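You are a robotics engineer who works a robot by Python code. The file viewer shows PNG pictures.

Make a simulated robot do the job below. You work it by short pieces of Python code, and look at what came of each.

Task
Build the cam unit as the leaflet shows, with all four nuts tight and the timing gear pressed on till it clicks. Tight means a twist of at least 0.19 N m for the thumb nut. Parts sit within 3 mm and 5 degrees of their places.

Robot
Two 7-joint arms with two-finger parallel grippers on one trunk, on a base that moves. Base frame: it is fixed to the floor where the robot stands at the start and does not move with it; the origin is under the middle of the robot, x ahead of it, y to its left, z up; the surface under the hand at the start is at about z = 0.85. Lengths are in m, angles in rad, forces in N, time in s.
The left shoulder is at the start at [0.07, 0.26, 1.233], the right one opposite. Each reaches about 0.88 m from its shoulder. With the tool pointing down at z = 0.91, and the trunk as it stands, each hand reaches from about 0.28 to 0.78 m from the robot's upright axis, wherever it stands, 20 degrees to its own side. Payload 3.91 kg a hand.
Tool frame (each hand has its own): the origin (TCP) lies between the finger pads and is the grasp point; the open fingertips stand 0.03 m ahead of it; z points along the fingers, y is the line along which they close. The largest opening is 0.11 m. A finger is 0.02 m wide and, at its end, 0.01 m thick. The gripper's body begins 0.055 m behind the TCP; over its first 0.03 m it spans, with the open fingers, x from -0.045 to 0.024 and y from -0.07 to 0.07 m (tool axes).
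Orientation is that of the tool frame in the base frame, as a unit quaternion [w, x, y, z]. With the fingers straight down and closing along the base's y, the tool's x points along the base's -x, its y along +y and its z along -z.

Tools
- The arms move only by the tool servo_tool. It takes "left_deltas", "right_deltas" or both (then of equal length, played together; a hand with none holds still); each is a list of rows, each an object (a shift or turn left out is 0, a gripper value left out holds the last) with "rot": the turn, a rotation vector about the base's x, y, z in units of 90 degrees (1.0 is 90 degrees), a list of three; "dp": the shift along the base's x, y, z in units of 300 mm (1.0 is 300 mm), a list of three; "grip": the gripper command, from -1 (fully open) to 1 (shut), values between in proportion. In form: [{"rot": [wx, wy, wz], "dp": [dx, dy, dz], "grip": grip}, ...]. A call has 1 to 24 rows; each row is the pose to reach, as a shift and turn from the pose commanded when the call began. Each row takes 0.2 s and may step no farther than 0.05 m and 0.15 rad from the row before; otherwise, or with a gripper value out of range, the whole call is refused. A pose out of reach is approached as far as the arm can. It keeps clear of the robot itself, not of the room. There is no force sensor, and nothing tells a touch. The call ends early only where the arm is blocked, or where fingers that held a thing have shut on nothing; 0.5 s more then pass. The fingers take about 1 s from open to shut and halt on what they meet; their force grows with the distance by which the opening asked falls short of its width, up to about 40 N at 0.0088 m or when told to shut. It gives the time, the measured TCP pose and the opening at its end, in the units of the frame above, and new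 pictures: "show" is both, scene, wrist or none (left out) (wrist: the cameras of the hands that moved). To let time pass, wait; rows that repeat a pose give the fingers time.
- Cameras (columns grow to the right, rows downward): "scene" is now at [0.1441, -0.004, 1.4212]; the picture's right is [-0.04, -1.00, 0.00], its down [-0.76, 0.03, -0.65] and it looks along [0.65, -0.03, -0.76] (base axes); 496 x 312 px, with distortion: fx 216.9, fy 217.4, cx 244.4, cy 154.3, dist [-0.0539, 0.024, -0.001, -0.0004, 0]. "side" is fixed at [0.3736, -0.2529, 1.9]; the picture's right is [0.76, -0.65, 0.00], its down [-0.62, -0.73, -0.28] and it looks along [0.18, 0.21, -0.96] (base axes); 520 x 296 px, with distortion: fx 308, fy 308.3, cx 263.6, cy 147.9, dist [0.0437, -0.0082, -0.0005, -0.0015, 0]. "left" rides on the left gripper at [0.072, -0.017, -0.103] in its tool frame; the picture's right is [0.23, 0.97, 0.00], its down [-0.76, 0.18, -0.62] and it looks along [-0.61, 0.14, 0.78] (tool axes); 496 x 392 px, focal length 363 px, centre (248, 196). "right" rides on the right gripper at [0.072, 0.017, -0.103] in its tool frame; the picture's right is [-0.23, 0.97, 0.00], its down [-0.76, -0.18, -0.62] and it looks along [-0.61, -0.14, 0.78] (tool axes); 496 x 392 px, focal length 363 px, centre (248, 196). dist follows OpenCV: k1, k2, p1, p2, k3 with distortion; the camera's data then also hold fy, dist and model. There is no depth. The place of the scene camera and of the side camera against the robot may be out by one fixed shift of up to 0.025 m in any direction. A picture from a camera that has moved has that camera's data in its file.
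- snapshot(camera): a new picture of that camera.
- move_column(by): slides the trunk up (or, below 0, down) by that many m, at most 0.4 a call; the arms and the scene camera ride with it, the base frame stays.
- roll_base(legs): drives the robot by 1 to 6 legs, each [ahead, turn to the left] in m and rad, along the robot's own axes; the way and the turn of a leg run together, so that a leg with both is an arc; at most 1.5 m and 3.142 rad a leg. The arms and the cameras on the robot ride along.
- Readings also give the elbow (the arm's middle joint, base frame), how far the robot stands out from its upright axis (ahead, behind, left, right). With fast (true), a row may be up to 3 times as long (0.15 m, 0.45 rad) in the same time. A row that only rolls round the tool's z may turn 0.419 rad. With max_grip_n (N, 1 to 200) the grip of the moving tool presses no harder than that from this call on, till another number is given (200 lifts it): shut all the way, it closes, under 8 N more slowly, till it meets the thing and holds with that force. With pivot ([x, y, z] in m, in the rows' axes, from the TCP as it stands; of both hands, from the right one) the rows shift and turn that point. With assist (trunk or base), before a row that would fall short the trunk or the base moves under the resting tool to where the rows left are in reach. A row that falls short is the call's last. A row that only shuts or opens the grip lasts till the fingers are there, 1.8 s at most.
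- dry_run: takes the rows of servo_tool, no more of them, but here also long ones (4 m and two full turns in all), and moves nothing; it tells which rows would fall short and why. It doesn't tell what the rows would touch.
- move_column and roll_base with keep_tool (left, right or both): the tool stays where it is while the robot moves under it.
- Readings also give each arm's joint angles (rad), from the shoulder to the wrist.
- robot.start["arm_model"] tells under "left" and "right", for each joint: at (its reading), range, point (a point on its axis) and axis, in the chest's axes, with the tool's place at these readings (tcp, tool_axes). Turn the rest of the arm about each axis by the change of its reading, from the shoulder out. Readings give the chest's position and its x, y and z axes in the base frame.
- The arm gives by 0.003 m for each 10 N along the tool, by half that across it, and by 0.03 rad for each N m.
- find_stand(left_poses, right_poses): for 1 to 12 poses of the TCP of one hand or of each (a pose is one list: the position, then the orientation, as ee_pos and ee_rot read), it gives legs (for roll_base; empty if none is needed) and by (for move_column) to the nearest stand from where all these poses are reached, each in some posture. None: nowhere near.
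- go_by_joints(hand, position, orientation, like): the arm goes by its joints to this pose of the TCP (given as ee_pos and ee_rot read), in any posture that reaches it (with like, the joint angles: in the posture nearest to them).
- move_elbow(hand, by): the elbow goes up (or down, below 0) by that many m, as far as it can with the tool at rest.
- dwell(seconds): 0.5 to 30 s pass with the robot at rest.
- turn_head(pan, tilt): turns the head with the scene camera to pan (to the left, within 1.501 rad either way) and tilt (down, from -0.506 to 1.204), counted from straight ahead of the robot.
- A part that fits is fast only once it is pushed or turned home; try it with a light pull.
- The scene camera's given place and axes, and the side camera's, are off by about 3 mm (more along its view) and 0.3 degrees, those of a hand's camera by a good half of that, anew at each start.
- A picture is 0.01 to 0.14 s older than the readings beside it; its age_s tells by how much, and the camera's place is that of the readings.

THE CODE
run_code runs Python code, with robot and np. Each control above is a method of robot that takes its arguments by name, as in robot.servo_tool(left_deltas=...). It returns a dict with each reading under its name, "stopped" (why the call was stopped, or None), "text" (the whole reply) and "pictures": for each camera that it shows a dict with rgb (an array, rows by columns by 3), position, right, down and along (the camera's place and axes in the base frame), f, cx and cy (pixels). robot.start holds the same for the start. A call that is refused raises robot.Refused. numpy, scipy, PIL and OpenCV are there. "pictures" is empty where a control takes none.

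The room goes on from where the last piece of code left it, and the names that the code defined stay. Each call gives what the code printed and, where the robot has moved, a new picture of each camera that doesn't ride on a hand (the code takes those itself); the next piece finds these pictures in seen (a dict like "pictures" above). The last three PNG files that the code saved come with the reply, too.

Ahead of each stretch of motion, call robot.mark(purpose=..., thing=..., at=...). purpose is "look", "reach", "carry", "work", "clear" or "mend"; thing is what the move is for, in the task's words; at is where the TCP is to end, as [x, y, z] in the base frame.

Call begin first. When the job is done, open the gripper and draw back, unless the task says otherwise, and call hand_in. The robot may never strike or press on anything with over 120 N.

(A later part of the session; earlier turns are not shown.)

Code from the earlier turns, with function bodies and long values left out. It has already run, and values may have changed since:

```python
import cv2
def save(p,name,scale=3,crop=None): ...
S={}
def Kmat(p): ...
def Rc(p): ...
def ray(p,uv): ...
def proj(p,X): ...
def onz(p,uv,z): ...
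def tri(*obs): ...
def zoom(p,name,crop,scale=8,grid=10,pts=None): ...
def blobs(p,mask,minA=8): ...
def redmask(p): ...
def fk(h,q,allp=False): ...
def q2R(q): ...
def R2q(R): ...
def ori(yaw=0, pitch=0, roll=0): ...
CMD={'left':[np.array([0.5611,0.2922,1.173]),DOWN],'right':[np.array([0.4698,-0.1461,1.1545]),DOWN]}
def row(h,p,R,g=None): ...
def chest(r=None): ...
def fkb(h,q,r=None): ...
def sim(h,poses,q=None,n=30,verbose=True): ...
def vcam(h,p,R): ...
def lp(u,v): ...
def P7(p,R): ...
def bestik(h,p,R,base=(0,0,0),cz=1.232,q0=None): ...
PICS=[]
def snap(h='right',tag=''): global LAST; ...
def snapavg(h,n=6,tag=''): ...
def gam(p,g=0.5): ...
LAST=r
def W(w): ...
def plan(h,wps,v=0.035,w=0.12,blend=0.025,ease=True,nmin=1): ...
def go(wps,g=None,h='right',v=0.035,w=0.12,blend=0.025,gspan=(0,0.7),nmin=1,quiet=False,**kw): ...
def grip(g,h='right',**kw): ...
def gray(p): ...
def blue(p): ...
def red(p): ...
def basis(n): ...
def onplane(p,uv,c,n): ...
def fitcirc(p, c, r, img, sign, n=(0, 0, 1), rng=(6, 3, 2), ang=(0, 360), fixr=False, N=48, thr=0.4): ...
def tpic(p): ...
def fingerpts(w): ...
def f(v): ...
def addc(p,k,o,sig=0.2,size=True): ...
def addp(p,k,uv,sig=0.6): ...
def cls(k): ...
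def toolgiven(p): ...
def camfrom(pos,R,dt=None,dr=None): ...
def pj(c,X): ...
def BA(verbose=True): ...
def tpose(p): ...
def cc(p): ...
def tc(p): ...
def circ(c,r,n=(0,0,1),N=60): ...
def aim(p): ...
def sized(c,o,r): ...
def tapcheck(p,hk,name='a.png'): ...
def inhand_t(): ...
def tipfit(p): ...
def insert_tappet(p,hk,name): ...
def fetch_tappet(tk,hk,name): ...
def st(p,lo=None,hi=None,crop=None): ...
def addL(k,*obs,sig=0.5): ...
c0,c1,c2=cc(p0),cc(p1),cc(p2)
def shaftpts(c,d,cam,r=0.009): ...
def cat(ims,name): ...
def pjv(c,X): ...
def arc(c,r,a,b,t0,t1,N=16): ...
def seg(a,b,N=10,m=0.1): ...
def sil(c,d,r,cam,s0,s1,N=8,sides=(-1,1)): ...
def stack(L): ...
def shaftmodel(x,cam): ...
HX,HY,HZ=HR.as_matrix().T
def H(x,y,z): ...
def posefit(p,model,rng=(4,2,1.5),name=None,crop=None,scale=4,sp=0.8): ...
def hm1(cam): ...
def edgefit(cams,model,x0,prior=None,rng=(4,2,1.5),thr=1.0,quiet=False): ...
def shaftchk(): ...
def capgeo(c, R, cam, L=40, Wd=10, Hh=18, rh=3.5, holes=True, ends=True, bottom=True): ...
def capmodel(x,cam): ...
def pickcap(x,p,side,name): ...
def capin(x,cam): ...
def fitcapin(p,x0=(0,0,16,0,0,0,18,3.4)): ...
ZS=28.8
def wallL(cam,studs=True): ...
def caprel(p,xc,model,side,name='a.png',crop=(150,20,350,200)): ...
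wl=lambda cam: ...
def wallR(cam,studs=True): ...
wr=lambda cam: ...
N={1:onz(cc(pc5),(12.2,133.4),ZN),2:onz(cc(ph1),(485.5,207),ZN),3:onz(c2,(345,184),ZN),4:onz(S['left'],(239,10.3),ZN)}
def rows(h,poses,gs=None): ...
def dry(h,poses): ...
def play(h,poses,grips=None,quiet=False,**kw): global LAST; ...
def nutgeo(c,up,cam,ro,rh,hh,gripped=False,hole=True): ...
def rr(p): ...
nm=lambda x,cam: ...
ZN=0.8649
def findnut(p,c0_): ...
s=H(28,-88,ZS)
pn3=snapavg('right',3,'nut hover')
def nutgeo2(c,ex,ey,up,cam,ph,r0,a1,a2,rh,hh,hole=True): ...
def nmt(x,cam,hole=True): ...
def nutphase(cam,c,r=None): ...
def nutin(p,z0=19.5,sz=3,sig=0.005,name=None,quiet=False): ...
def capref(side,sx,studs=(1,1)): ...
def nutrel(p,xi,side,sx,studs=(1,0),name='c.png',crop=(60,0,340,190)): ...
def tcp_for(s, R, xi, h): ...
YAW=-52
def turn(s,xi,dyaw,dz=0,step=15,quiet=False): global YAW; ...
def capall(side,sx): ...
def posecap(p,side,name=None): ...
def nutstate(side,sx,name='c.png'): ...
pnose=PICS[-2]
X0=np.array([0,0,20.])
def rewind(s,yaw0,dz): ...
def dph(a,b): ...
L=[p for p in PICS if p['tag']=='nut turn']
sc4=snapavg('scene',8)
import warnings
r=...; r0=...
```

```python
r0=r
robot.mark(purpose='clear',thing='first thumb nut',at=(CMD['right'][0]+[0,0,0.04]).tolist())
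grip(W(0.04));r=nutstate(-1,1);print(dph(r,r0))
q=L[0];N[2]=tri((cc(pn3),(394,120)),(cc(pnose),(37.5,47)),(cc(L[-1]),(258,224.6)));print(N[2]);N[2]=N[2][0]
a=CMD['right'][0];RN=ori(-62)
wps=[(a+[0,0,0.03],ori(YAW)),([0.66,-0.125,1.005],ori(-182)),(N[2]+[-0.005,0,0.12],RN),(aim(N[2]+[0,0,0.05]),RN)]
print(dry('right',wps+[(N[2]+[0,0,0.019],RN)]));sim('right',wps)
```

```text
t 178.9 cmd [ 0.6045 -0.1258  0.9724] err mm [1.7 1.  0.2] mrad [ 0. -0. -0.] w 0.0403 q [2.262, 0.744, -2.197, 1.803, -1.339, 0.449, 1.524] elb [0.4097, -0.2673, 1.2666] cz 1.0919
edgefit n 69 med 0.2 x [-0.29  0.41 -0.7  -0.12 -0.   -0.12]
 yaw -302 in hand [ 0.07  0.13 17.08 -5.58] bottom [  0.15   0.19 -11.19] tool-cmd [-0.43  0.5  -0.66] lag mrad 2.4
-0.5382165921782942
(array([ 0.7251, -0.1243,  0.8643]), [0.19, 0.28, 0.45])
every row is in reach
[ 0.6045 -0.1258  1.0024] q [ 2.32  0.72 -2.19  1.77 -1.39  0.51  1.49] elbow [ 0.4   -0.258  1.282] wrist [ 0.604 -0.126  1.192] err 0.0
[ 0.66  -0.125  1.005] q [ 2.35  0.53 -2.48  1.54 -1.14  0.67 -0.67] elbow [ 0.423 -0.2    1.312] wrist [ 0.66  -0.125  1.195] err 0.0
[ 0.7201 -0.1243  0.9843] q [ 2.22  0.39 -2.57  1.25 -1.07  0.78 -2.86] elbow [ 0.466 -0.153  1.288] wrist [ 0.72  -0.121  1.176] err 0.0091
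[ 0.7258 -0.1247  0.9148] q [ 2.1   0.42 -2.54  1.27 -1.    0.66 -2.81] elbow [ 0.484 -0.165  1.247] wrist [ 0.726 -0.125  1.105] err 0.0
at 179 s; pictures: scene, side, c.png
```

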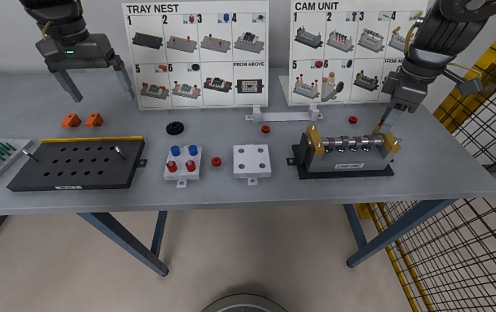

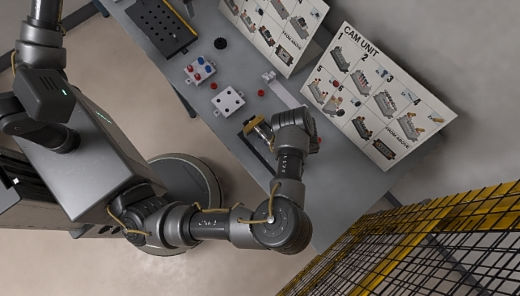

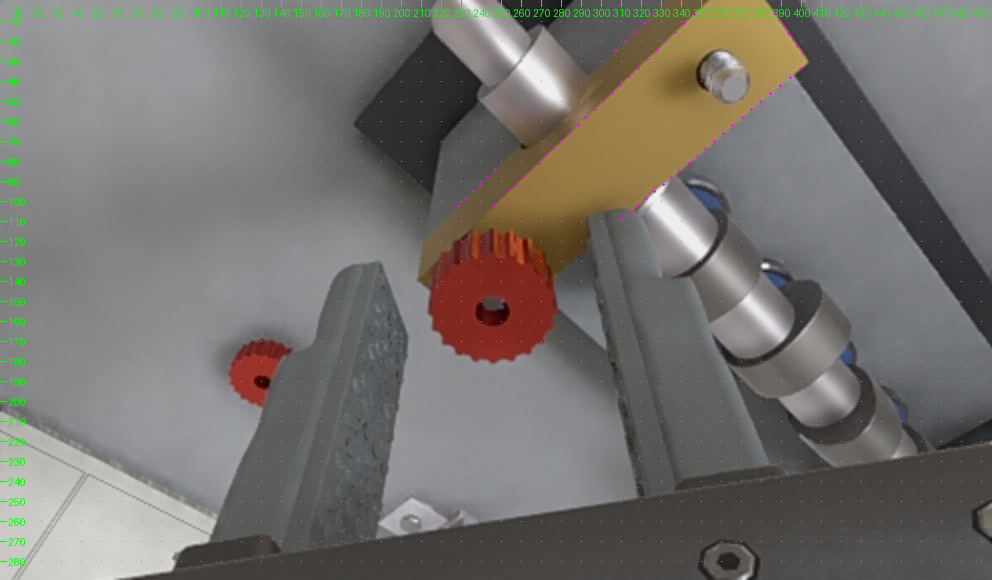

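```python
N[2][2]=ZN
robot.mark(purpose='reach',thing='second thumb nut',at=(N[2]+[0,0,0.019]).tolist())
go([(a+[0,0,0.03],ori(YAW+30)),([0.665,-0.125,1.008],ori(-170)),(aim([N[2][0],N[2][1],1.0]),RN)],v=0.03,w=0.145,blend=0.02)
pn4=snapavg('right',4,'above n2');save(pn4,'r.png',2);print(findnut(pn4,N[2]))
```

```text
t 184.2 cmd [ 0.7002 -0.1248  1.0036] err mm [ 0.5 -1.7  0.7] mrad [-1.  2.  5.] w 0.0403 q [2.241, 0.457, -2.438, 1.297, -1.232, 0.709, -2.129] elb [0.4531, -0.1753, 1.2902] cz 1.0927
t 185.9 cmd [ 0.7258 -0.1247  1.0005] err mm [-0.3 -0.2 -0.1] mrad [ 1.  2. -0.] w 0.0403 q [2.222, 0.363, -2.581, 1.176, -1.114, 0.833, -2.925] elb [0.4681, -0.1428, 1.2908] cz 1.0914
edgefit n 224 med 0.24 x [ 724.31 -123.32  864.9    12.09    3.06    9.04]
[ 0.7243 -0.1233  0.8649]
at 186 s; pictures: scene, side, r.png
```

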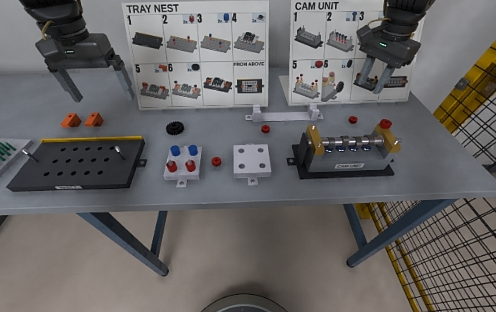

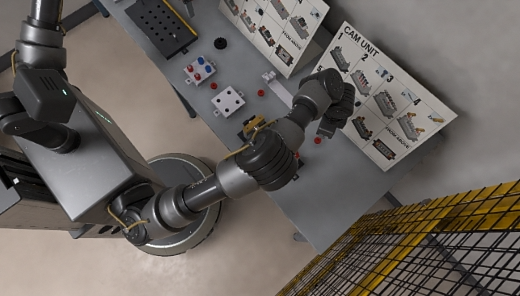

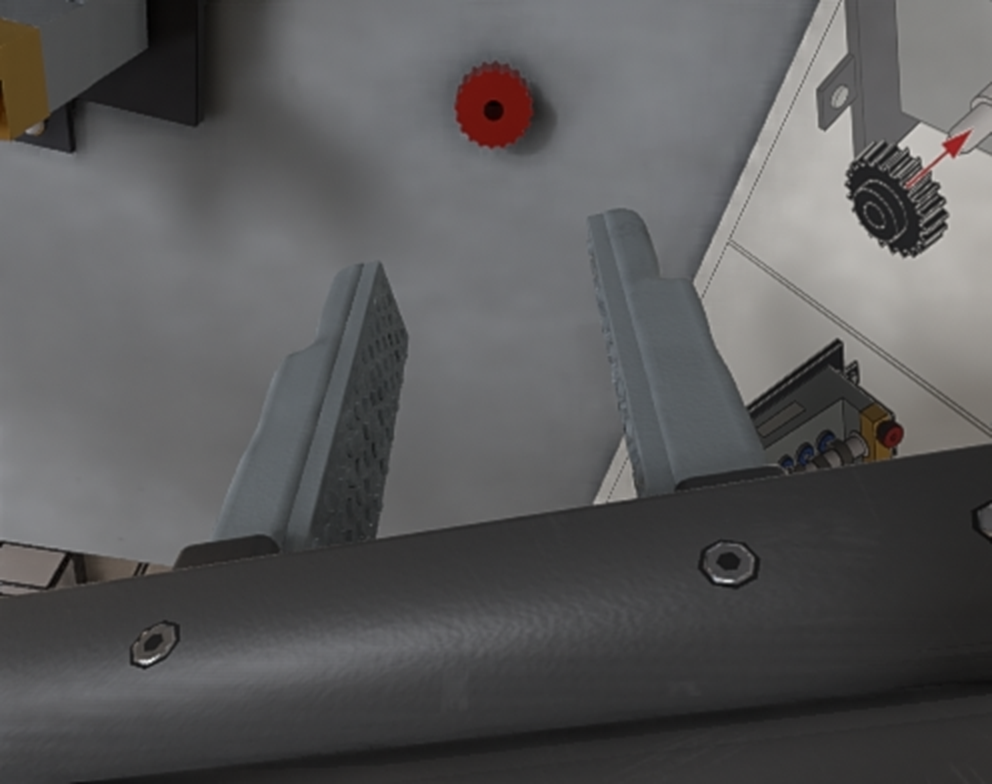

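```python
def posecap(p,side,name=None,stud=None):
    P=capall(side,1);pos,R=tpose(p);cam=camfrom(pos,R);v=cam['position']-P(0,0,0);sy=np.sign(v@HY);sx=np.sign(v@HX)
    L=[seg(P(-40,10,0),P(40,10,0),60,0.02),seg(P(-40,-10,0),P(40,-10,0),60,0.02),seg(P(-40,-10,0),P(-40,10,0),14),seg(P(40,-10,0),P(40,10,0),14)]
    if abs(v@HY)>0.03: L+=[seg(P(-40,sy*10,-18),P(-14,sy*10,-18),12),seg(P(40,sy*10,-18),P(14,sy*10,-18),12)]
    if abs(v@HX)>0.06: L+=[seg(P(sx*40,-10,-18),P(sx*40,10,-18),12),seg(P(sx*40,-sy*10,-18),P(sx*40,-sy*10,0),8),seg(H(sx*40,side*98,-1),H(sx*40,side*98,-55),12)]
    if stud: L.append(arc(H(stud*28,side*88,ZS),0.0021,HX,HY,0,340,18))
    X,T=stack(L);uv=pjv(cam,X);rm=cv2.dilate(redmask(p).astype(np.uint8),np.ones((7,7),np.uint8))
    o1=np.array([[183,125],[212,123],[225,170],[220,280],[110,285],[160,165]],np.float32);o2=np.array([[268,106],[305,104],[325,140],[355,250],[280,260]],np.float32)
    ok=np.array([all(cv2.pointPolygonTest(o,(float(u),float(v)),False)<0 for o in(o1,o2)) and 3<u<492 and 3<v<295-u*0.16 and not rm[int(v),int(u)] for u,v in uv])
    if ok.sum()<10: return pos,R
    return posefit(p,lambda c:(X[ok],T[ok]),rng=(4,2,1.2),name=name,crop=(60,0,440,260),scale=3)
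def nutrel(p,xi,side,sx,name='c.png',stud=None):
    pos,R=posecap(p,side,name,stud)
    e=pos+R.apply((xi[:3]+[0,0,14])/1000)-H(sx*28,side*88,ZS)
    print('nut bottom rel stud top',(e*1000).round(2),'tool-cmd',((pos-p['cmd'][0])*1000).round(2));return e
def picknut(n,RN,via,side,sx,yaw,name):
    global YAW
    tg=aim(n+[0,0,0.019])
    go([(tg+[0,0,0.02],RN),(tg,RN)],v=0.022)
    p=snapavg('right',2,'at nut');xi=nutin(p,(tpose(p)[0][2]-ZN)*1000,0.05)
    assert np.abs(xi[:2]).max()<3
    a=CMD['right'][0]+(RN.apply([xi[0],0,0])/1000*0.4 if abs(xi[0])>1.2 else 0)
    play('right',[(a,RN),(a,RN)],[W(0.033),1],max_grip_n=200)
    assert 0.021<LAST['right_width']<0.027
    s=H(sx*28,side*88,ZS);YAW=yaw
    robot.mark(purpose='carry',thing=name,at=(s+[0,0,0.027]).tolist())
    go([(a+[0,0,0.06],RN)]+via+[(aim(s+[0,0,0.068]),ori(yaw)),(aim(s+[0,0,0.038]),ori(yaw))],v=0.028,blend=0.03)
    q=snapavg('right',3,'nut hover');x2=nutin(q,xi[2],0.05)
    return s,x2,nutrel(q,x2,side,sx)
s,xi,e=picknut(np.array([0.7246,-0.1237,ZN]),ori(-66),[([0.68,-0.125,1.02],ori(-62))],-1,-1,-42,'second thumb nut')
```

```text
t 187.8 cmd [ 0.7253 -0.1241  0.8844] err mm [ 0.7 -1.6 -0.5] mrad [-2.  4.  4.] w 0.0403 q [2.0, 0.463, -2.417, 1.236, -1.077, 0.565, -2.801] elb [0.4935, -0.1765, 1.2147] cz 1.0942
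edgefit n 305 med 0.2 x [ 1.53 -0.09 19.16 -5.31 12.    0.4   0.05  3.17  9.96]
t 188.9 cmd [ 0.7251 -0.1235  0.8844] err mm [ 1.5  0.1 -0.3] mrad [-2.  4.  4.] w 0.0229 q [2.002, 0.463, -2.414, 1.241, -1.079, 0.564, -2.796] elb [0.4911, -0.1754, 1.2179] cz 1.0942
t 192.0 cmd [ 0.5485 -0.1264  0.9903] err mm [ 0.1 -1.9  0.4] mrad [-2.  1. -2.] w 0.0229 q [2.482, 0.78, -2.372, 2.039, -1.223, 0.499, -2.875] elb [0.3624, -0.2799, 1.3036] cz 1.0934
edgefit n 297 med 0.21 x [ 0.17 -0.11 19.18 -5.94 11.99  0.4   0.05  3.17  9.96]
edgefit n 98 med 0.2 x [-0.08 -0.96 -0.2  -0.06 -0.4  -0.26]
nut bottom rel stud top [-0.67 -2.23  5.11] tool-cmd [-1.09 -1.8  -0.18]
at 192 s; pictures: scene, side, c.png
```

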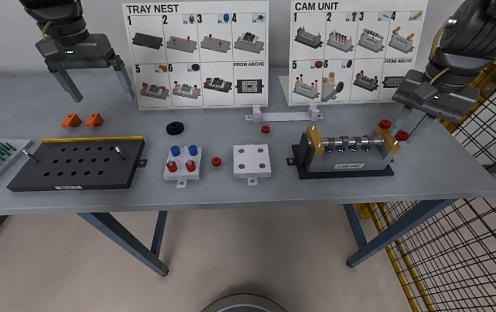

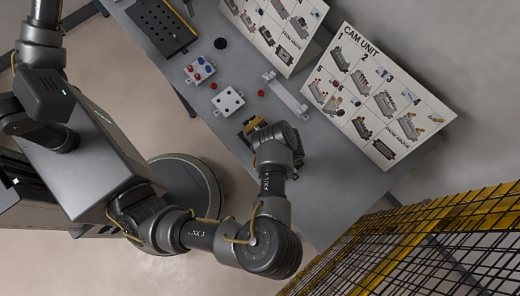

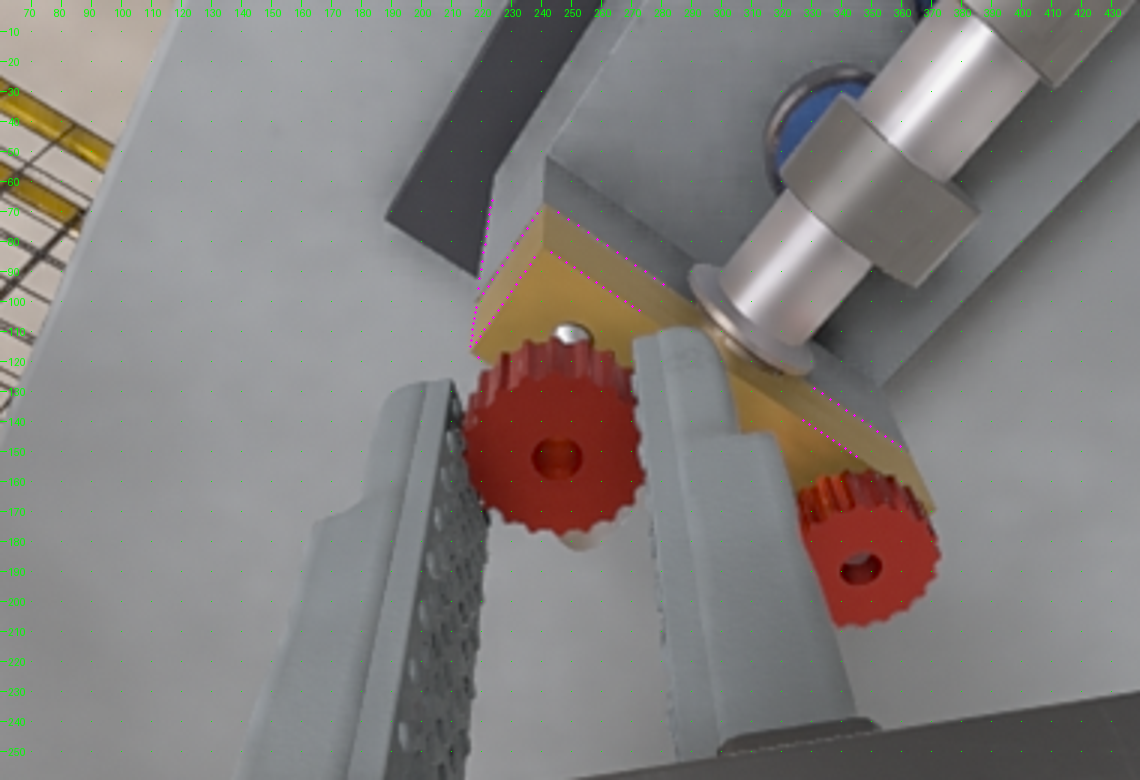

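```python
def seatnut(s,xi,e,side,sx):
    R=ori(YAW);a=CMD['right'][0].copy();d=-0.65*np.array([e[0],e[1],0]);dz=-(e[2]-0.001)
    if np.abs(e[:2]).max()>0.0009:
        play('right',[(a+d*f+[0,0,dz*g],R) for f,g in((0.5,0.4),(0.85,0.75),(1,1))])
        q=snapavg('right',2,'nut low');e=nutrel(q,xi,side,sx)
    assert np.abs(e[:2]).max()<0.0014
    a=CMD['right'][0].copy();d=-0.55*np.array([e[0],e[1],0]);h=e[2]
    play('right',[(a+d*f+[0,0,z],R) for f,z in((0.6,-0.4*h),(1,-0.8*h),(1,-h-0.001),(1,-h-0.003),(1,-h-0.0055))])
    q=snapavg('right',2,'nut on');x2=nutin(q,xi[2],0.05);e=nutrel(q,xi,side,sx)
    assert e[2]<-0.004 and abs(x2[0]-xi[0])<0.6
    a=CMD['right'][0].copy();dz=-0.0086-e[2]
    play('right',[(a+[0,0,dz*f],R) for f in(0.5,1)])
    q=snapavg('right',2,'nut on');return nutrel(q,xi,side,sx)
e=seatnut(s,xi,e,-1,-1)
```

```text
t 192.9 cmd [ 0.549  -0.125   0.9862] err mm [-0.1  0.3  1.6] mrad [-2.  1. -2.] w 0.0229 q [2.47, 0.775, -2.367, 2.042, -1.215, 0.49, -2.861] elb [0.3638, -0.2728, 1.3044] cz 1.0933
edgefit n 92 med 0.19 x [ 0.33 -0.18 -0.5  -0.07 -0.39 -0.29]
nut bottom rel stud top [0.63 1.23 1.26] tool-cmd [-0.25  0.19  0.08]
t 194.3 cmd [ 0.5486 -0.1257  0.9794] err mm [-0.1 -0.   0.4] mrad [-2.  1. -2.] w 0.0223 q [2.457, 0.784, -2.37, 2.051, -1.21, 0.471, -2.857] elb [0.3618, -0.2783, 1.3003] cz 1.0933
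edgefit n 296 med 0.2 x [-0.52 -0.   19.2   3.59 11.99  0.4   0.05  3.17  9.96]
edgefit n 90 med 0.2 x [-0.13 -0.58 -0.36  0.04 -0.45 -0.29]
nut bottom rel stud top [-0.49 -0.22 -5.83] tool-cmd [-1.02 -0.52 -0.25]
Traceback (most recent call last):
  File "code85", line 15, in <module>
    e=seatnut(s,xi,e,-1,-1)
  File "code85", line 11, in seatnut
    assert e[2]<-0.004 and abs(x2[0]-xi[0])<0.6
           ^^^^^^^^^^^^^^^^^^^^^^^^^^^^^^^^^^^^
AssertionError
at 194 s; pictures: scene, side, c.png
```

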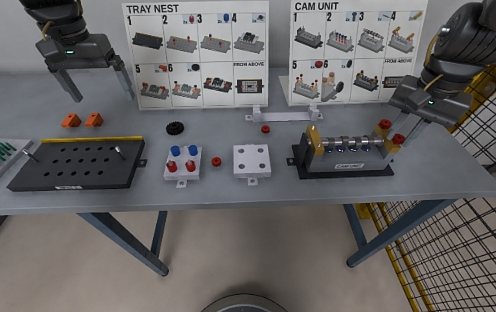

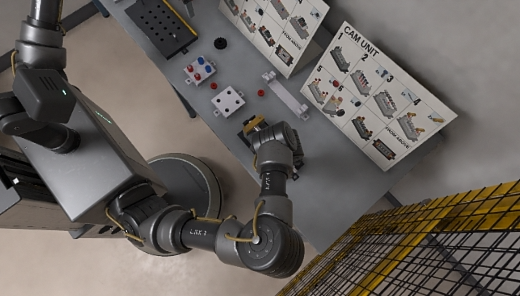

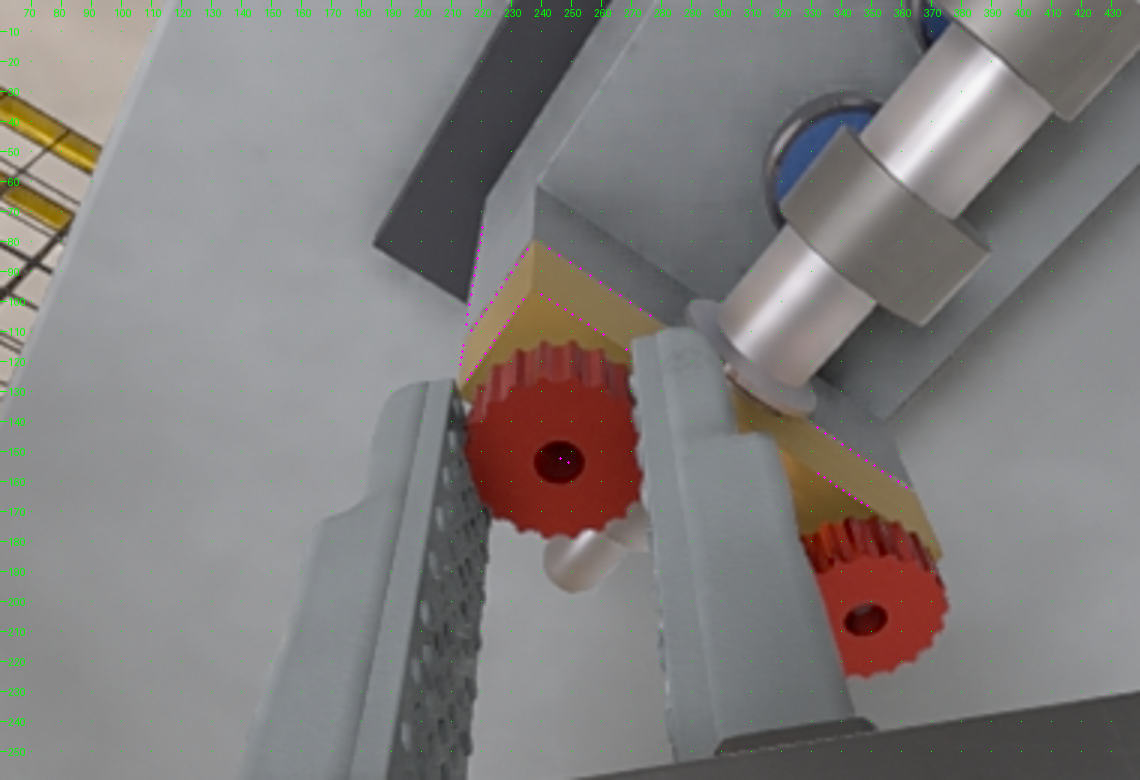

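```python
xi[:3]=[-0.45,0,19.2]
a=CMD['right'][0].copy();R=ori(YAW)
robot.mark(purpose='work',thing='second thumb nut',at=(s+[0,0,0.022]).tolist())
play('right',[(a+[0.0003,0.0001,-0.0014],R),(a+[0.0004,0.0002,-0.0028],R)])
q=snapavg('right',2,'nut on');e=nutrel(q,xi,-1,-1,None)
def rundown(s,xi,side,sx,y0):
    for k in range(4):
        if k: rewind(s,y0,0.0011 if k==1 else 0.0001)
        turn(s,xi if k==0 else X0,-328,-0.0009,step=19);r=nutstate(side,sx)
        if r[2]>12: print('resists early');break
    zoom(gam(PICS[-1],.5),'a.png',(205,105,290,190),8)
rundown(s,xi,-1,-1,-42)
```

```text
t 194.8 cmd [ 0.549  -0.1255  0.9766] err mm [-0.5 -1.   1.5] mrad [-2.  1. -2.] w 0.0223 q [2.454, 0.782, -2.368, 2.051, -1.208, 0.469, -2.855] elb [0.3651, -0.2755, 1.2983] cz 1.0933
edgefit n 82 med 0.1 x [ 0.03 -0.56 -0.2  -0.04 -0.19  0.05]
nut bottom rel stud top [ 0.19 -0.51 -7.9 ] tool-cmd [-1.29 -0.74  0.5 ]
t 199.1 cmd [ 0.5481 -0.1262  0.9757] err mm [ 1.  -0.2  1.9] mrad [-4. -4. -2.] w 0.0223 q [2.344, 0.845, -2.176, 2.044, -1.358, 0.433, 2.854] elb [0.3738, -0.2918, 1.2693] cz 1.0932
edgefit n 85 med 0.2 x [-0.16  0.36 -0.37  0.15 -0.29 -0.43]
 yaw -370 in hand [-0.66 -0.1  19.4   3.72] bottom [ 0.53 -0.35 -8.78] tool-cmd [-0.51  0.2   0.72] lag mrad 0.3
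t 204.2 cmd [ 0.5485 -0.1263  0.9768] err mm [ 1.  -1.6 -0.7] mrad [-1. -2.  5.] w 0.0237 q [2.45, 0.785, -2.37, 2.053, -1.204, 0.461, -2.861] elb [0.3613, -0.2794, 1.2988] cz 1.0932
t 208.5 cmd [ 0.5485 -0.1263  0.9759] err mm [-0.1  0.7 -0.5] mrad [-2.  0.  0.] w 0.023 q [2.37, 0.831, -2.227, 2.044, -1.319, 0.442, 2.855] elb [0.3735, -0.2891, 1.2745] cz 1.0918
edgefit n 83 med 0.2 x [ 0.36 -0.16 -0.38  0.17 -0.36 -0.38]
 yaw -370 in hand [ 0.11 -0.07 18.28  5.5 ] bottom [ 0.35 -0.26 -9.27] tool-cmd [-0.22  0.15 -1.08] lag mrad -1.4
t 213.6 cmd [ 0.5485 -0.1263  0.976 ] err mm [ 0.5 -1.2 -1.1] mrad [1. 2. 3.] w 0.0237 q [2.447, 0.785, -2.37, 2.049, -1.206, 0.464, -2.862] elb [0.3659, -0.2779, 1.2966] cz 1.0923
t 217.8 cmd [ 0.5485 -0.1263  0.9751] err mm [ 0.9 -0.4  0. ] mrad [ 2. -0.  0.] w 0.0237 q [2.332, 0.852, -2.162, 2.044, -1.367, 0.428, 2.848] elb [0.3734, -0.295, 1.2623] cz 1.0923
edgefit n 84 med 0.25 x [-0.11 -0.15 -0.8   0.17 -0.35 -0.38]
 yaw -370 in hand [ 0.45 -0.02 18.42 -8.37] bottom [ 0.2  -0.13 -9.84] tool-cmd [-0.11  0.08 -0.71] lag mrad 2.3
t 223.4 cmd [ 0.5485 -0.1263  0.9752] err mm [ 1.2 -2.1 -1. ] mrad [0. 0. 3.] w 0.023 q [2.438, 0.791, -2.354, 2.049, -1.216, 0.457, -2.866] elb [0.3682, -0.2787, 1.2954] cz 1.0925
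t 227.7 cmd [ 0.5485 -0.1263  0.9743] err mm [ 0.9 -0.3 -0.7] mrad [-2. -2. -4.] w 0.0224 q [2.365, 0.834, -2.222, 2.049, -1.321, 0.433, 2.861] elb [0.3735, -0.2887, 1.2722] cz 1.0925
edgefit n 84 med 0.2 x [ 0.19  0.38 -0.37  0.17 -0.38 -0.38]
 yaw -370 in hand [ 0.09 -0.07 18.99  2.65] bottom [  0.5   -0.32 -11.34] tool-cmd [-0.14  0.11 -0.85] lag mrad -0.8
at 228 s; pictures: scene, side, c.png, a.png
```

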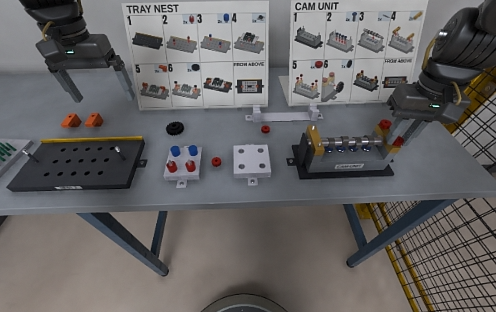

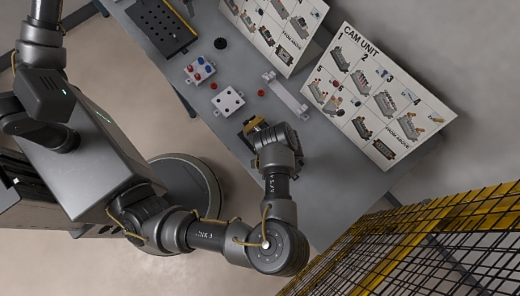

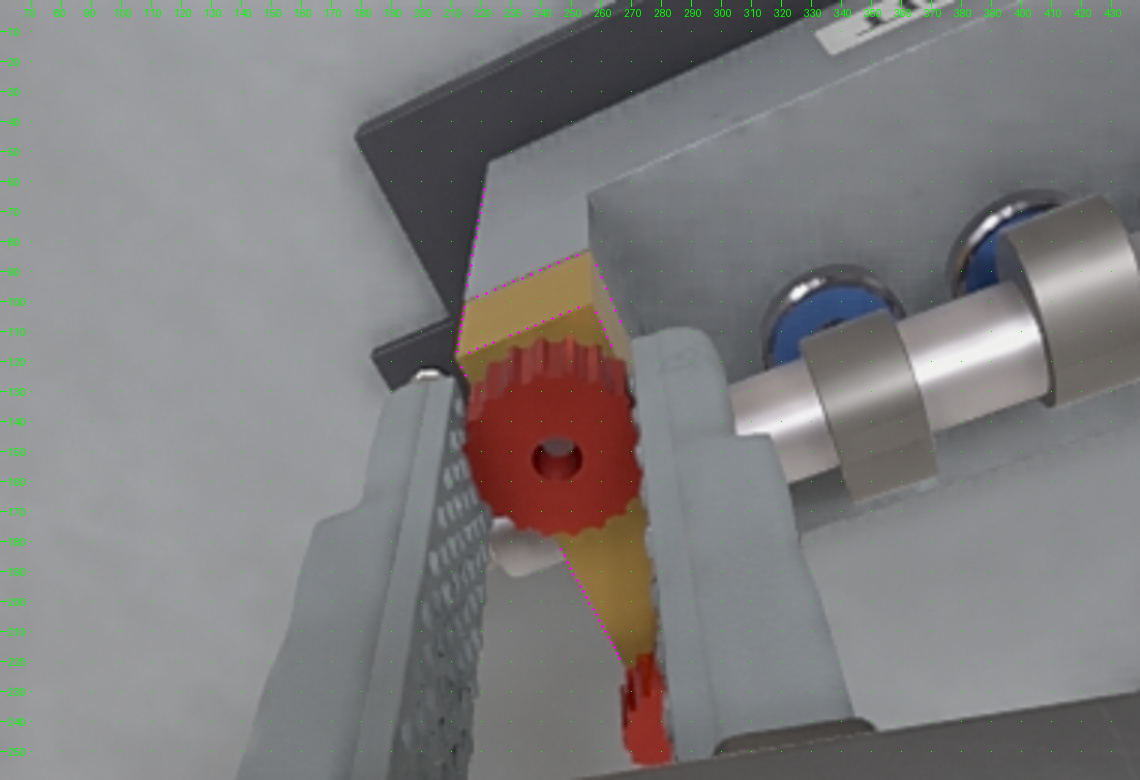

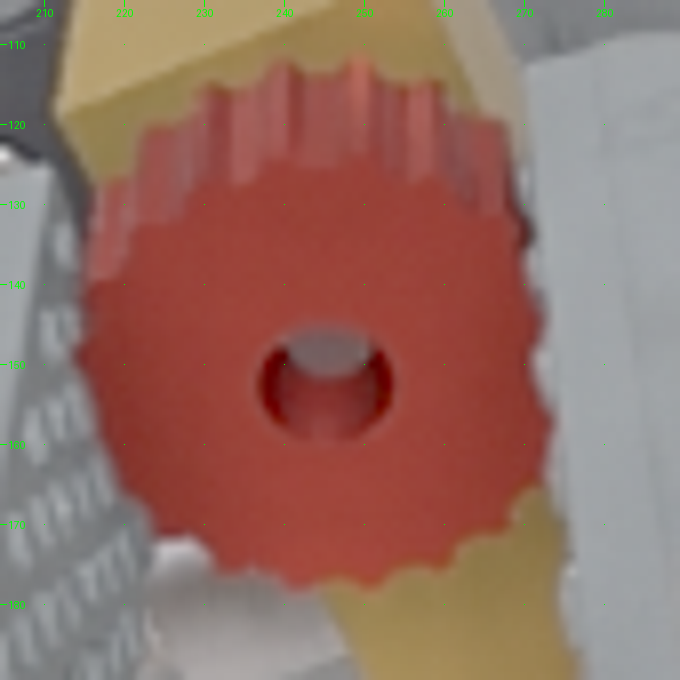

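```python
def tighten(s,side,sx,y0,first=135):
    rewind(s,y0,0.0001);r0=nutstate(side,sx,None)
    turn(s,X0,-first,-0.0003,step=15);r0=nutstate(side,sx,None)
    for k in range(7):
        turn(s,X0,-25,0,step=8);r=nutstate(side,sx);d=dph(r,r0);print('   slip',round(d,1))
        if abs(d+7)<1.3 and r[2]>5: break
        r0=r
    return r
r=tighten(s,-1,-1,-42)
```

```text
t 232.7 cmd [ 0.5485 -0.1263  0.9744] err mm [ 1.  -0.8  0.4] mrad [ 2. -1.  5.] w 0.0233 q [2.445, 0.789, -2.37, 2.054, -1.203, 0.456, -2.861] elb [0.3656, -0.2801, 1.2928] cz 1.091
edgefit n 78 med 0.18 x [-0.    0.27 -0.66  0.02 -0.29  0.05]
 yaw -42 in hand [ 0.16 -0.04 18.63  7.21] bottom [  0.16  -0.26 -10.71] tool-cmd [-0.44 -0.04 -0.68] lag mrad 5.6
t 235.3 cmd [ 0.5485 -0.1263  0.9741] err mm [ 1.1 -0.4  0.4] mrad [ 0. -2. -0.] w 0.022 q [2.375, 0.831, -2.241, 2.051, -1.304, 0.436, -0.511] elb [0.3735, -0.2883, 1.2739] cz 1.0909
edgefit n 58 med 0.28 x [-0.    0.45 -0.96  0.    0.05 -0.08]
 yaw -177 in hand [-0.47  0.07 17.72 -2.53] bottom [ -0.06  -0.15 -10.49] tool-cmd [-0.32  0.21 -1.07] lag mrad 2.2
t 236.5 cmd [ 0.5485 -0.1263  0.9741] err mm [ 0.6 -0.4  0.4] mrad [-2. -2. 12.] w 0.022 q [2.37, 0.834, -2.232, 2.054, -1.311, 0.433, -0.084] elb [0.3707, -0.2899, 1.2738] cz 1.0913
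edgefit n 68 med 0.12 x [-0.    0.12 -0.63 -0.02  0.06 -0.15]
 yaw -202 in hand [ 0.74  0.25 16.27 -4.83] bottom [ 1.06 -0.62 -9.16] tool-cmd [-0.32  0.2  -1.18] lag mrad 14.4
   slip -2.3
t 237.9 cmd [ 0.5485 -0.1263  0.9741] err mm [ 0.8 -0.6  0.5] mrad [-2. -4. 21.] w 0.0226 q [2.363, 0.836, -2.22, 2.049, -1.323, 0.433, 0.342] elb [0.3722, -0.2878, 1.2739] cz 1.0906
edgefit n 83 med 0.19 x [-0.61  0.4  -1.3   0.02  0.07  0.02]
 yaw -227 in hand [ 0.03  0.13 17.13  9.48] bottom [ 0.2  -0.4  -9.99] tool-cmd [-0.52  0.01 -1.16] lag mrad 19.8
   slip -3.7
t 239.3 cmd [ 0.5485 -0.1263  0.9741] err mm [ 0.7 -0.8  0.6] mrad [-4.  1.  4.] w 0.0235 q [2.339, 0.845, -2.182, 2.044, -1.354, 0.429, 0.785] elb [0.3762, -0.2915, 1.2669] cz 1.0906
edgefit n 83 med 0.2 x [-0.31  0.28 -1.2   0.1  -0.09  0.33]
 yaw -252 in hand [-0.45  0.08 17.82  2.08] bottom [  0.01  -0.13 -10.54] tool-cmd [-0.51 -0.16 -1.02] lag mrad 5.1
   slip -7.4
at 239 s; pictures: scene, side, c.png
```

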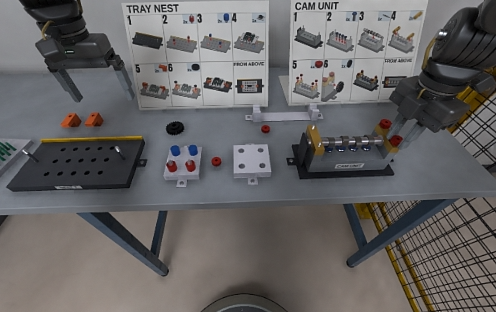

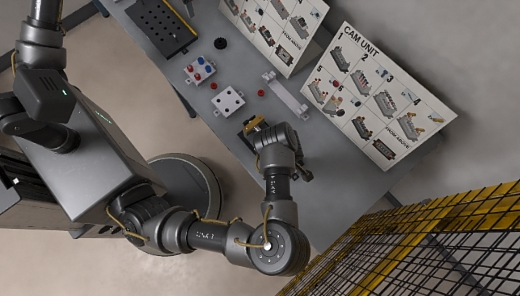

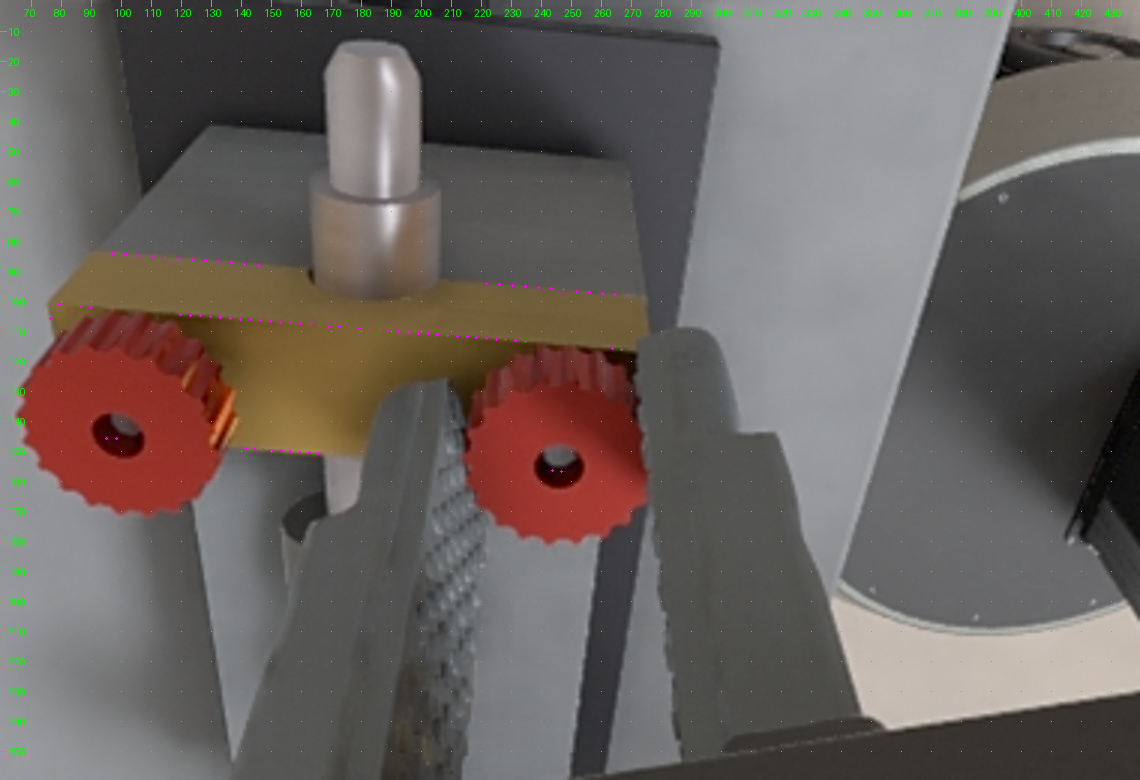

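```python
pnose4=PICS[-1]
robot.mark(purpose='clear',thing='second thumb nut',at=(CMD['right'][0]+[0,0,0.04]).tolist())
grip(W(0.038))
N[3]=(onz(c2,(344.7,183.8),ZN)+onz(c1,(320.5,112),ZN))/2;print(N[3])
a=CMD['right'][0];RN=ori(-160)
wps=[(a+[0,0,0.04],ori(YAW+5)),([0.68,0.13,1.01],ori(-170)),(aim(N[3]+[0,0,0.10]),RN),(aim(N[3]+[0,0,0.07]),RN)]
d=dry('right',wps+[(N[3]+[0,0,0.019],RN),(H(28,88,90),ori(-28))]);print(d);assert 'every' in d
robot.mark(purpose='reach',thing='third thumb nut',at=(N[3]+[0,0,0.019]).tolist())
go(wps,v=0.032,blend=0.02)
pn5=snapavg('right',3,'above n3');save(pn5,'r.png',2);n=findnut(pn5,N[3])
```

```text
t 240.1 cmd [ 0.5485 -0.1263  0.9741] err mm [ 0.9 -0.9  0.4] mrad [-2.  1.  2.] w 0.0379 q [2.339, 0.845, -2.18, 2.044, -1.354, 0.429, 0.787] elb [0.3762, -0.2915, 1.2669] cz 1.0906
[0.6908 0.1495 0.8649]
every row is in reach
t 243.7 cmd [0.6915 0.1491 0.9354] err mm [1.6 1.1 0.9] mrad [ 0.  0. -3.] w 0.0379 q [2.091, 0.014, -2.269, 1.325, -1.016, 0.663, -0.592] elb [0.5019, -0.0047, 1.2656] cz 1.0912
edgefit n 222 med 0.21 x [688.22 149.55 864.9   12.2    3.02   9.58]
at 244 s; pictures: scene, side, r.png
```

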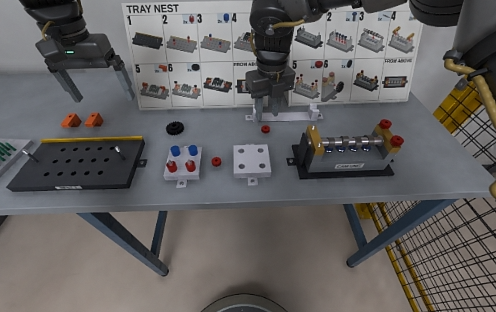

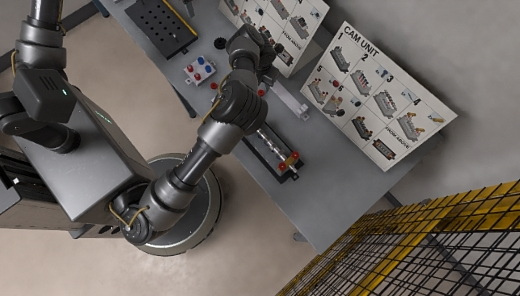

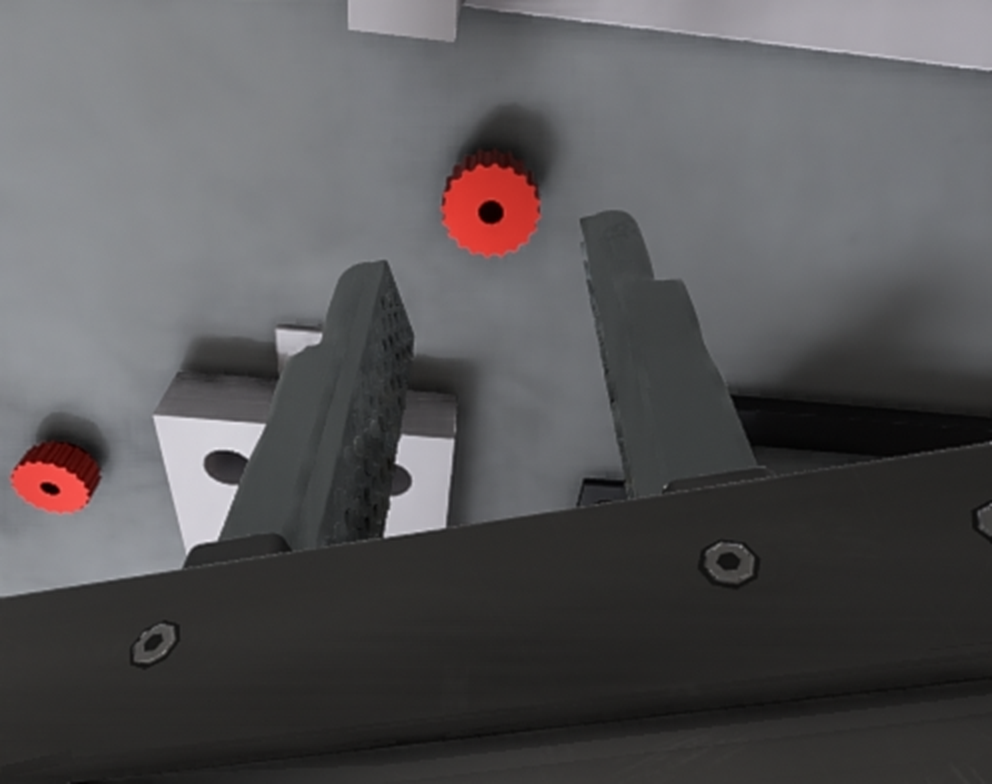

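```python
N[4]=onz(cc(pn5),(24.3,243.6),ZN);print(N[4],onz(S['left'],(239,10.3),ZN))
s,xi,e=picknut(np.array([0.6888,0.1495,ZN]),RN,[([0.665,0.12,1.015],ori(-110))],1,1,-28,'third thumb nut')
```

```text
[0.5715 0.2869 0.8649] [0.5734 0.2858 0.8649]
t 245.0 cmd [0.6895 0.1491 0.8844] err mm [ 1.  -0.1  1.4] mrad [ 0. -2. -5.] w 0.0379 q [1.986, 0.042, -2.217, 1.347, -1.04, 0.534, -0.59] elb [0.5202, -0.016, 1.2291] cz 1.0912
edgefit n 306 med 0.3 x [ 0.52 -0.62 19.96  0.11 12.    0.4   0.05  3.17  9.96]
t 245.9 cmd [0.6895 0.1491 0.8844] err mm [1.3 0.  1.3] mrad [ 0. -2. -5.] w 0.023 q [1.984, 0.04, -2.218, 1.346, -1.04, 0.536, -0.59] elb [0.5202, -0.016, 1.2291] cz 1.0913
t 251.2 cmd [0.603  0.0501 0.9903] err mm [-0.8  0.5  0.1] mrad [-3.  3. -4.] w 0.023 q [2.358, 0.319, -2.288, 1.857, -0.965, 0.6, -2.761] elb [0.44, -0.1212, 1.3365] cz 1.0913
edgefit n 295 med 0.29 x [ 0.28  0.02 20.   -5.93 11.99  0.4   0.05  3.17  9.96]
edgefit n 112 med 0.1 x [-0.92  0.29 -1.44  0.02 -0.04 -0.18]
nut bottom rel stud top [-1.72  0.17  3.44] tool-cmd [-2.04  0.56 -1.03]
at 251 s; pictures: scene, side, c.png
```

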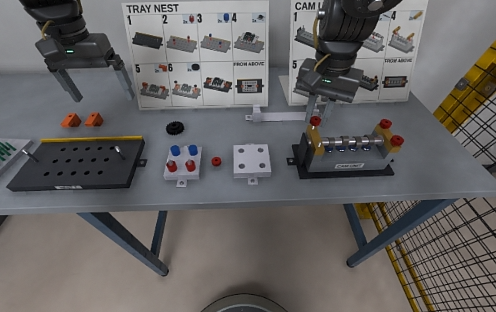

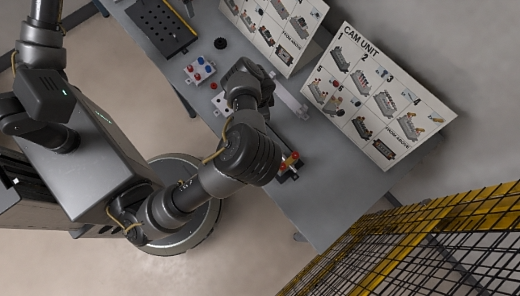

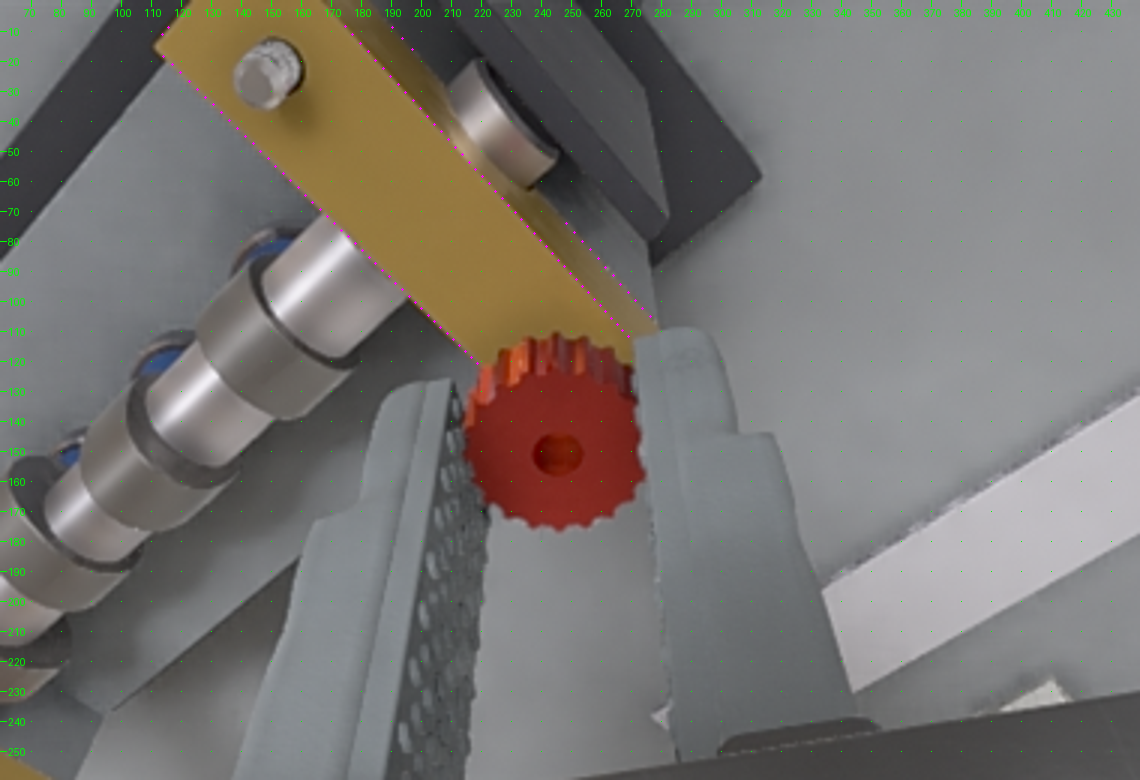

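```python
def seatnut(s,xi,e,side,sx,stud=None):
    R=ori(YAW);a=CMD['right'][0].copy();d=-0.5*np.array([e[0],e[1],0]);dz=-(e[2]-0.001)
    if np.abs(e[:2]).max()>0.0009:
        play('right',[(a+d*f+[0,0,dz*g],R) for f,g in((0.5,0.4),(0.85,0.75),(1,1))])
        q=snapavg('right',2,'nut low');e=nutrel(q,xi,side,sx,stud=stud)
    assert np.abs(e[:2]).max()<0.0014
    a=CMD['right'][0].copy();d=-0.5*np.array([e[0],e[1],0]);h=e[2]
    play('right',[(a+d*f+[0,0,z],R) for f,z in((0.6,-0.4*h),(1,-0.8*h),(1,-h-0.001),(1,-h-0.003),(1,-h-0.0055))])
    q=snapavg('right',2,'nut on');x2=nutin(q,xi[2],0.05);e=nutrel(q,x2,side,sx,stud=stud)
    assert e[2]<-0.004 and abs(x2[0]-xi[0])<1.0
    xi[:2]=x2[:2]
    a=CMD['right'][0].copy();dz=-0.0088-e[2]
    play('right',[(a+[0,0,dz*f],R) for f in(0.5,1)])
    q=snapavg('right',2,'nut on');return nutrel(q,xi,side,sx,stud=stud)
e=nutrel(PICS[-1],xi,1,1,stud=-1)
e=seatnut(s,xi,e,1,1,-1)
d=dry('right',[(CMD['right'][0],ori(y)) for y in range(-28,-360,-41)]);print(d);assert 'every' in d
robot.mark(purpose='work',thing='third thumb nut',at=(s+[0,0,0.022]).tolist())
rundown(s,xi,1,1,-27)
```

```text
edgefit n 126 med 0.1 x [-0.98  0.29 -1.48 -0.03 -0.08 -0.25]
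nut bottom rel stud top [-1.78  0.16  3.39] tool-cmd [-2.1   0.56 -1.07]
t 252.1 cmd [0.6039 0.05   0.9879] err mm [-0.5  0.2  0.5] mrad [-3.  5. -4.] w 0.023 q [2.351, 0.318, -2.292, 1.848, -0.963, 0.599, -2.766] elb [0.4392, -0.1182, 1.3334] cz 1.0913
edgefit n 125 med 0.14 x [ 0.06  0.27 -1.64 -0.   -0.17 -0.29]
nut bottom rel stud top [0.42 0.18 0.75] tool-cmd [-0.73  0.62 -1.32]
t 253.5 cmd [0.6037 0.0499 0.9816] err mm [-1.4 -0.2 -1.1] mrad [-3.  3. -4.] w 0.023 q [2.339, 0.319, -2.292, 1.859, -0.96, 0.579, -2.758] elb [0.4441, -0.1233, 1.3312] cz 1.0913
edgefit n 298 med 0.2 x [ 0.26 -0.   20.03 -6.   11.99  0.4   0.05  3.17  9.96]
edgefit n 126 med 0.11 x [-0.11  0.01 -1.19 -0.03 -0.1  -0.28]
nut bottom rel stud top [-0.3  -0.18 -5.91] tool-cmd [-1.3   0.42 -1.7 ]
t 254.5 cmd [0.6037 0.0499 0.9787] err mm [0.2 0.  0.4] mrad [-4. -1. -9.] w 0.0223 q [2.337, 0.321, -2.292, 1.864, -0.958, 0.569, -2.749] elb [0.4426, -0.1224, 1.3319] cz 1.0914
edgefit n 125 med 0.11 x [-0.2   0.08 -0.58 -0.05 -0.03 -0.02]
nut bottom rel stud top [-0.09 -0.42 -7.47] tool-cmd [-1.28  0.19 -0.4 ]
every row is in reach
t 258.6 cmd [0.6033 0.0502 0.9778] err mm [1.3 0.4 0.4] mrad [-2.  4. -2.] w 0.0222 q [2.175, 0.41, -2.005, 1.831, -1.26, 0.487, 2.89] elb [0.4681, -0.1461, 1.2878] cz 1.0932
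edgefit n 72 med 0.19 x [ 0.   -0.04 -0.7   0.01 -0.02  0.05]
 yaw -356 in hand [-0.01 -0.08 20.6   6.01] bottom [ 0.34 -0.18 -8.8 ] tool-cmd [-0.53  0.24 -0.22] lag mrad 0.3
t 264.1 cmd [0.603  0.0502 0.9789] err mm [ 0.4  0.2 -1.3] mrad [ 0.  0. -1.] w 0.0236 q [2.299, 0.347, -2.229, 1.859, -1.025, 0.55, -2.794] elb [0.4471, -0.1297, 1.3193] cz 1.0933
t 268.4 cmd [0.603  0.0502 0.978 ] err mm [ 1.3  0.1 -1.4] mrad [ 0. -0. -1.] w 0.0235 q [2.164, 0.414, -1.99, 1.834, -1.271, 0.478, 2.875] elb [0.47, -0.1502, 1.285] cz 1.0945
edgefit n 66 med 0.22 x [-0.    0.32 -1.14  0.03 -0.03  0.05]
 yaw -355 in hand [ 0.08 -0.11 20.41 -7.34] bottom [ 0.4  -0.19 -9.92] tool-cmd [-0.2   0.23 -1.73] lag mrad 0.2
t 273.5 cmd [0.603  0.0502 0.9781] err mm [ 0.4 -1.9  0.3] mrad [ 2. -0.  3.] w 0.0235 q [2.32, 0.335, -2.267, 1.862, -0.981, 0.557, -2.786] elb [0.4466, -0.1271, 1.3262] cz 1.094
t 277.8 cmd [0.603  0.0502 0.9772] err mm [0.4 0.1 1.4] mrad [ 2. -2. -5.] w 0.0235 q [2.19, 0.407, -2.035, 1.838, -1.227, 0.49, 2.885] elb [0.4633, -0.1468, 1.291] cz 1.0921
edgefit n 61 med 0.17 x [ 0.   -0.03 -1.3   0.01 -0.04  0.1 ]
 yaw -355 in hand [ 0.45 -0.03 20.44 -2.8 ] bottom [ -0.05  -0.08 -10.13] tool-cmd [-0.36  0.18 -1.12] lag mrad -3.6
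t 282.9 cmd [0.603  0.0502 0.9773] err mm [-0.4 -0.6 -0.4] mrad [ 1. -2.  5.] w 0.0223 q [2.311, 0.34, -2.255, 1.864, -0.993, 0.552, -2.787] elb [0.448, -0.1278, 1.3268] cz 1.0933
t 287.1 cmd [0.603  0.0502 0.9764] err mm [-0.  -0.1 -0.6] mrad [ 0. -4.  5.] w 0.0223 q [2.178, 0.408, -2.018, 1.84, -1.243, 0.48, 2.876] elb [0.4678, -0.1506, 1.2868] cz 1.0933
edgefit n 62 med 0.18 x [-0.    0.23 -1.12  0.02 -0.04  0.04]
 yaw -355 in hand [-0.09 -0.08 20.94  4.06] bottom [  0.34  -0.08 -11.51] tool-cmd [-0.56  0.31 -1.2 ] lag mrad 6.7
at 287 s; pictures: scene, side, c.png, a.png
```

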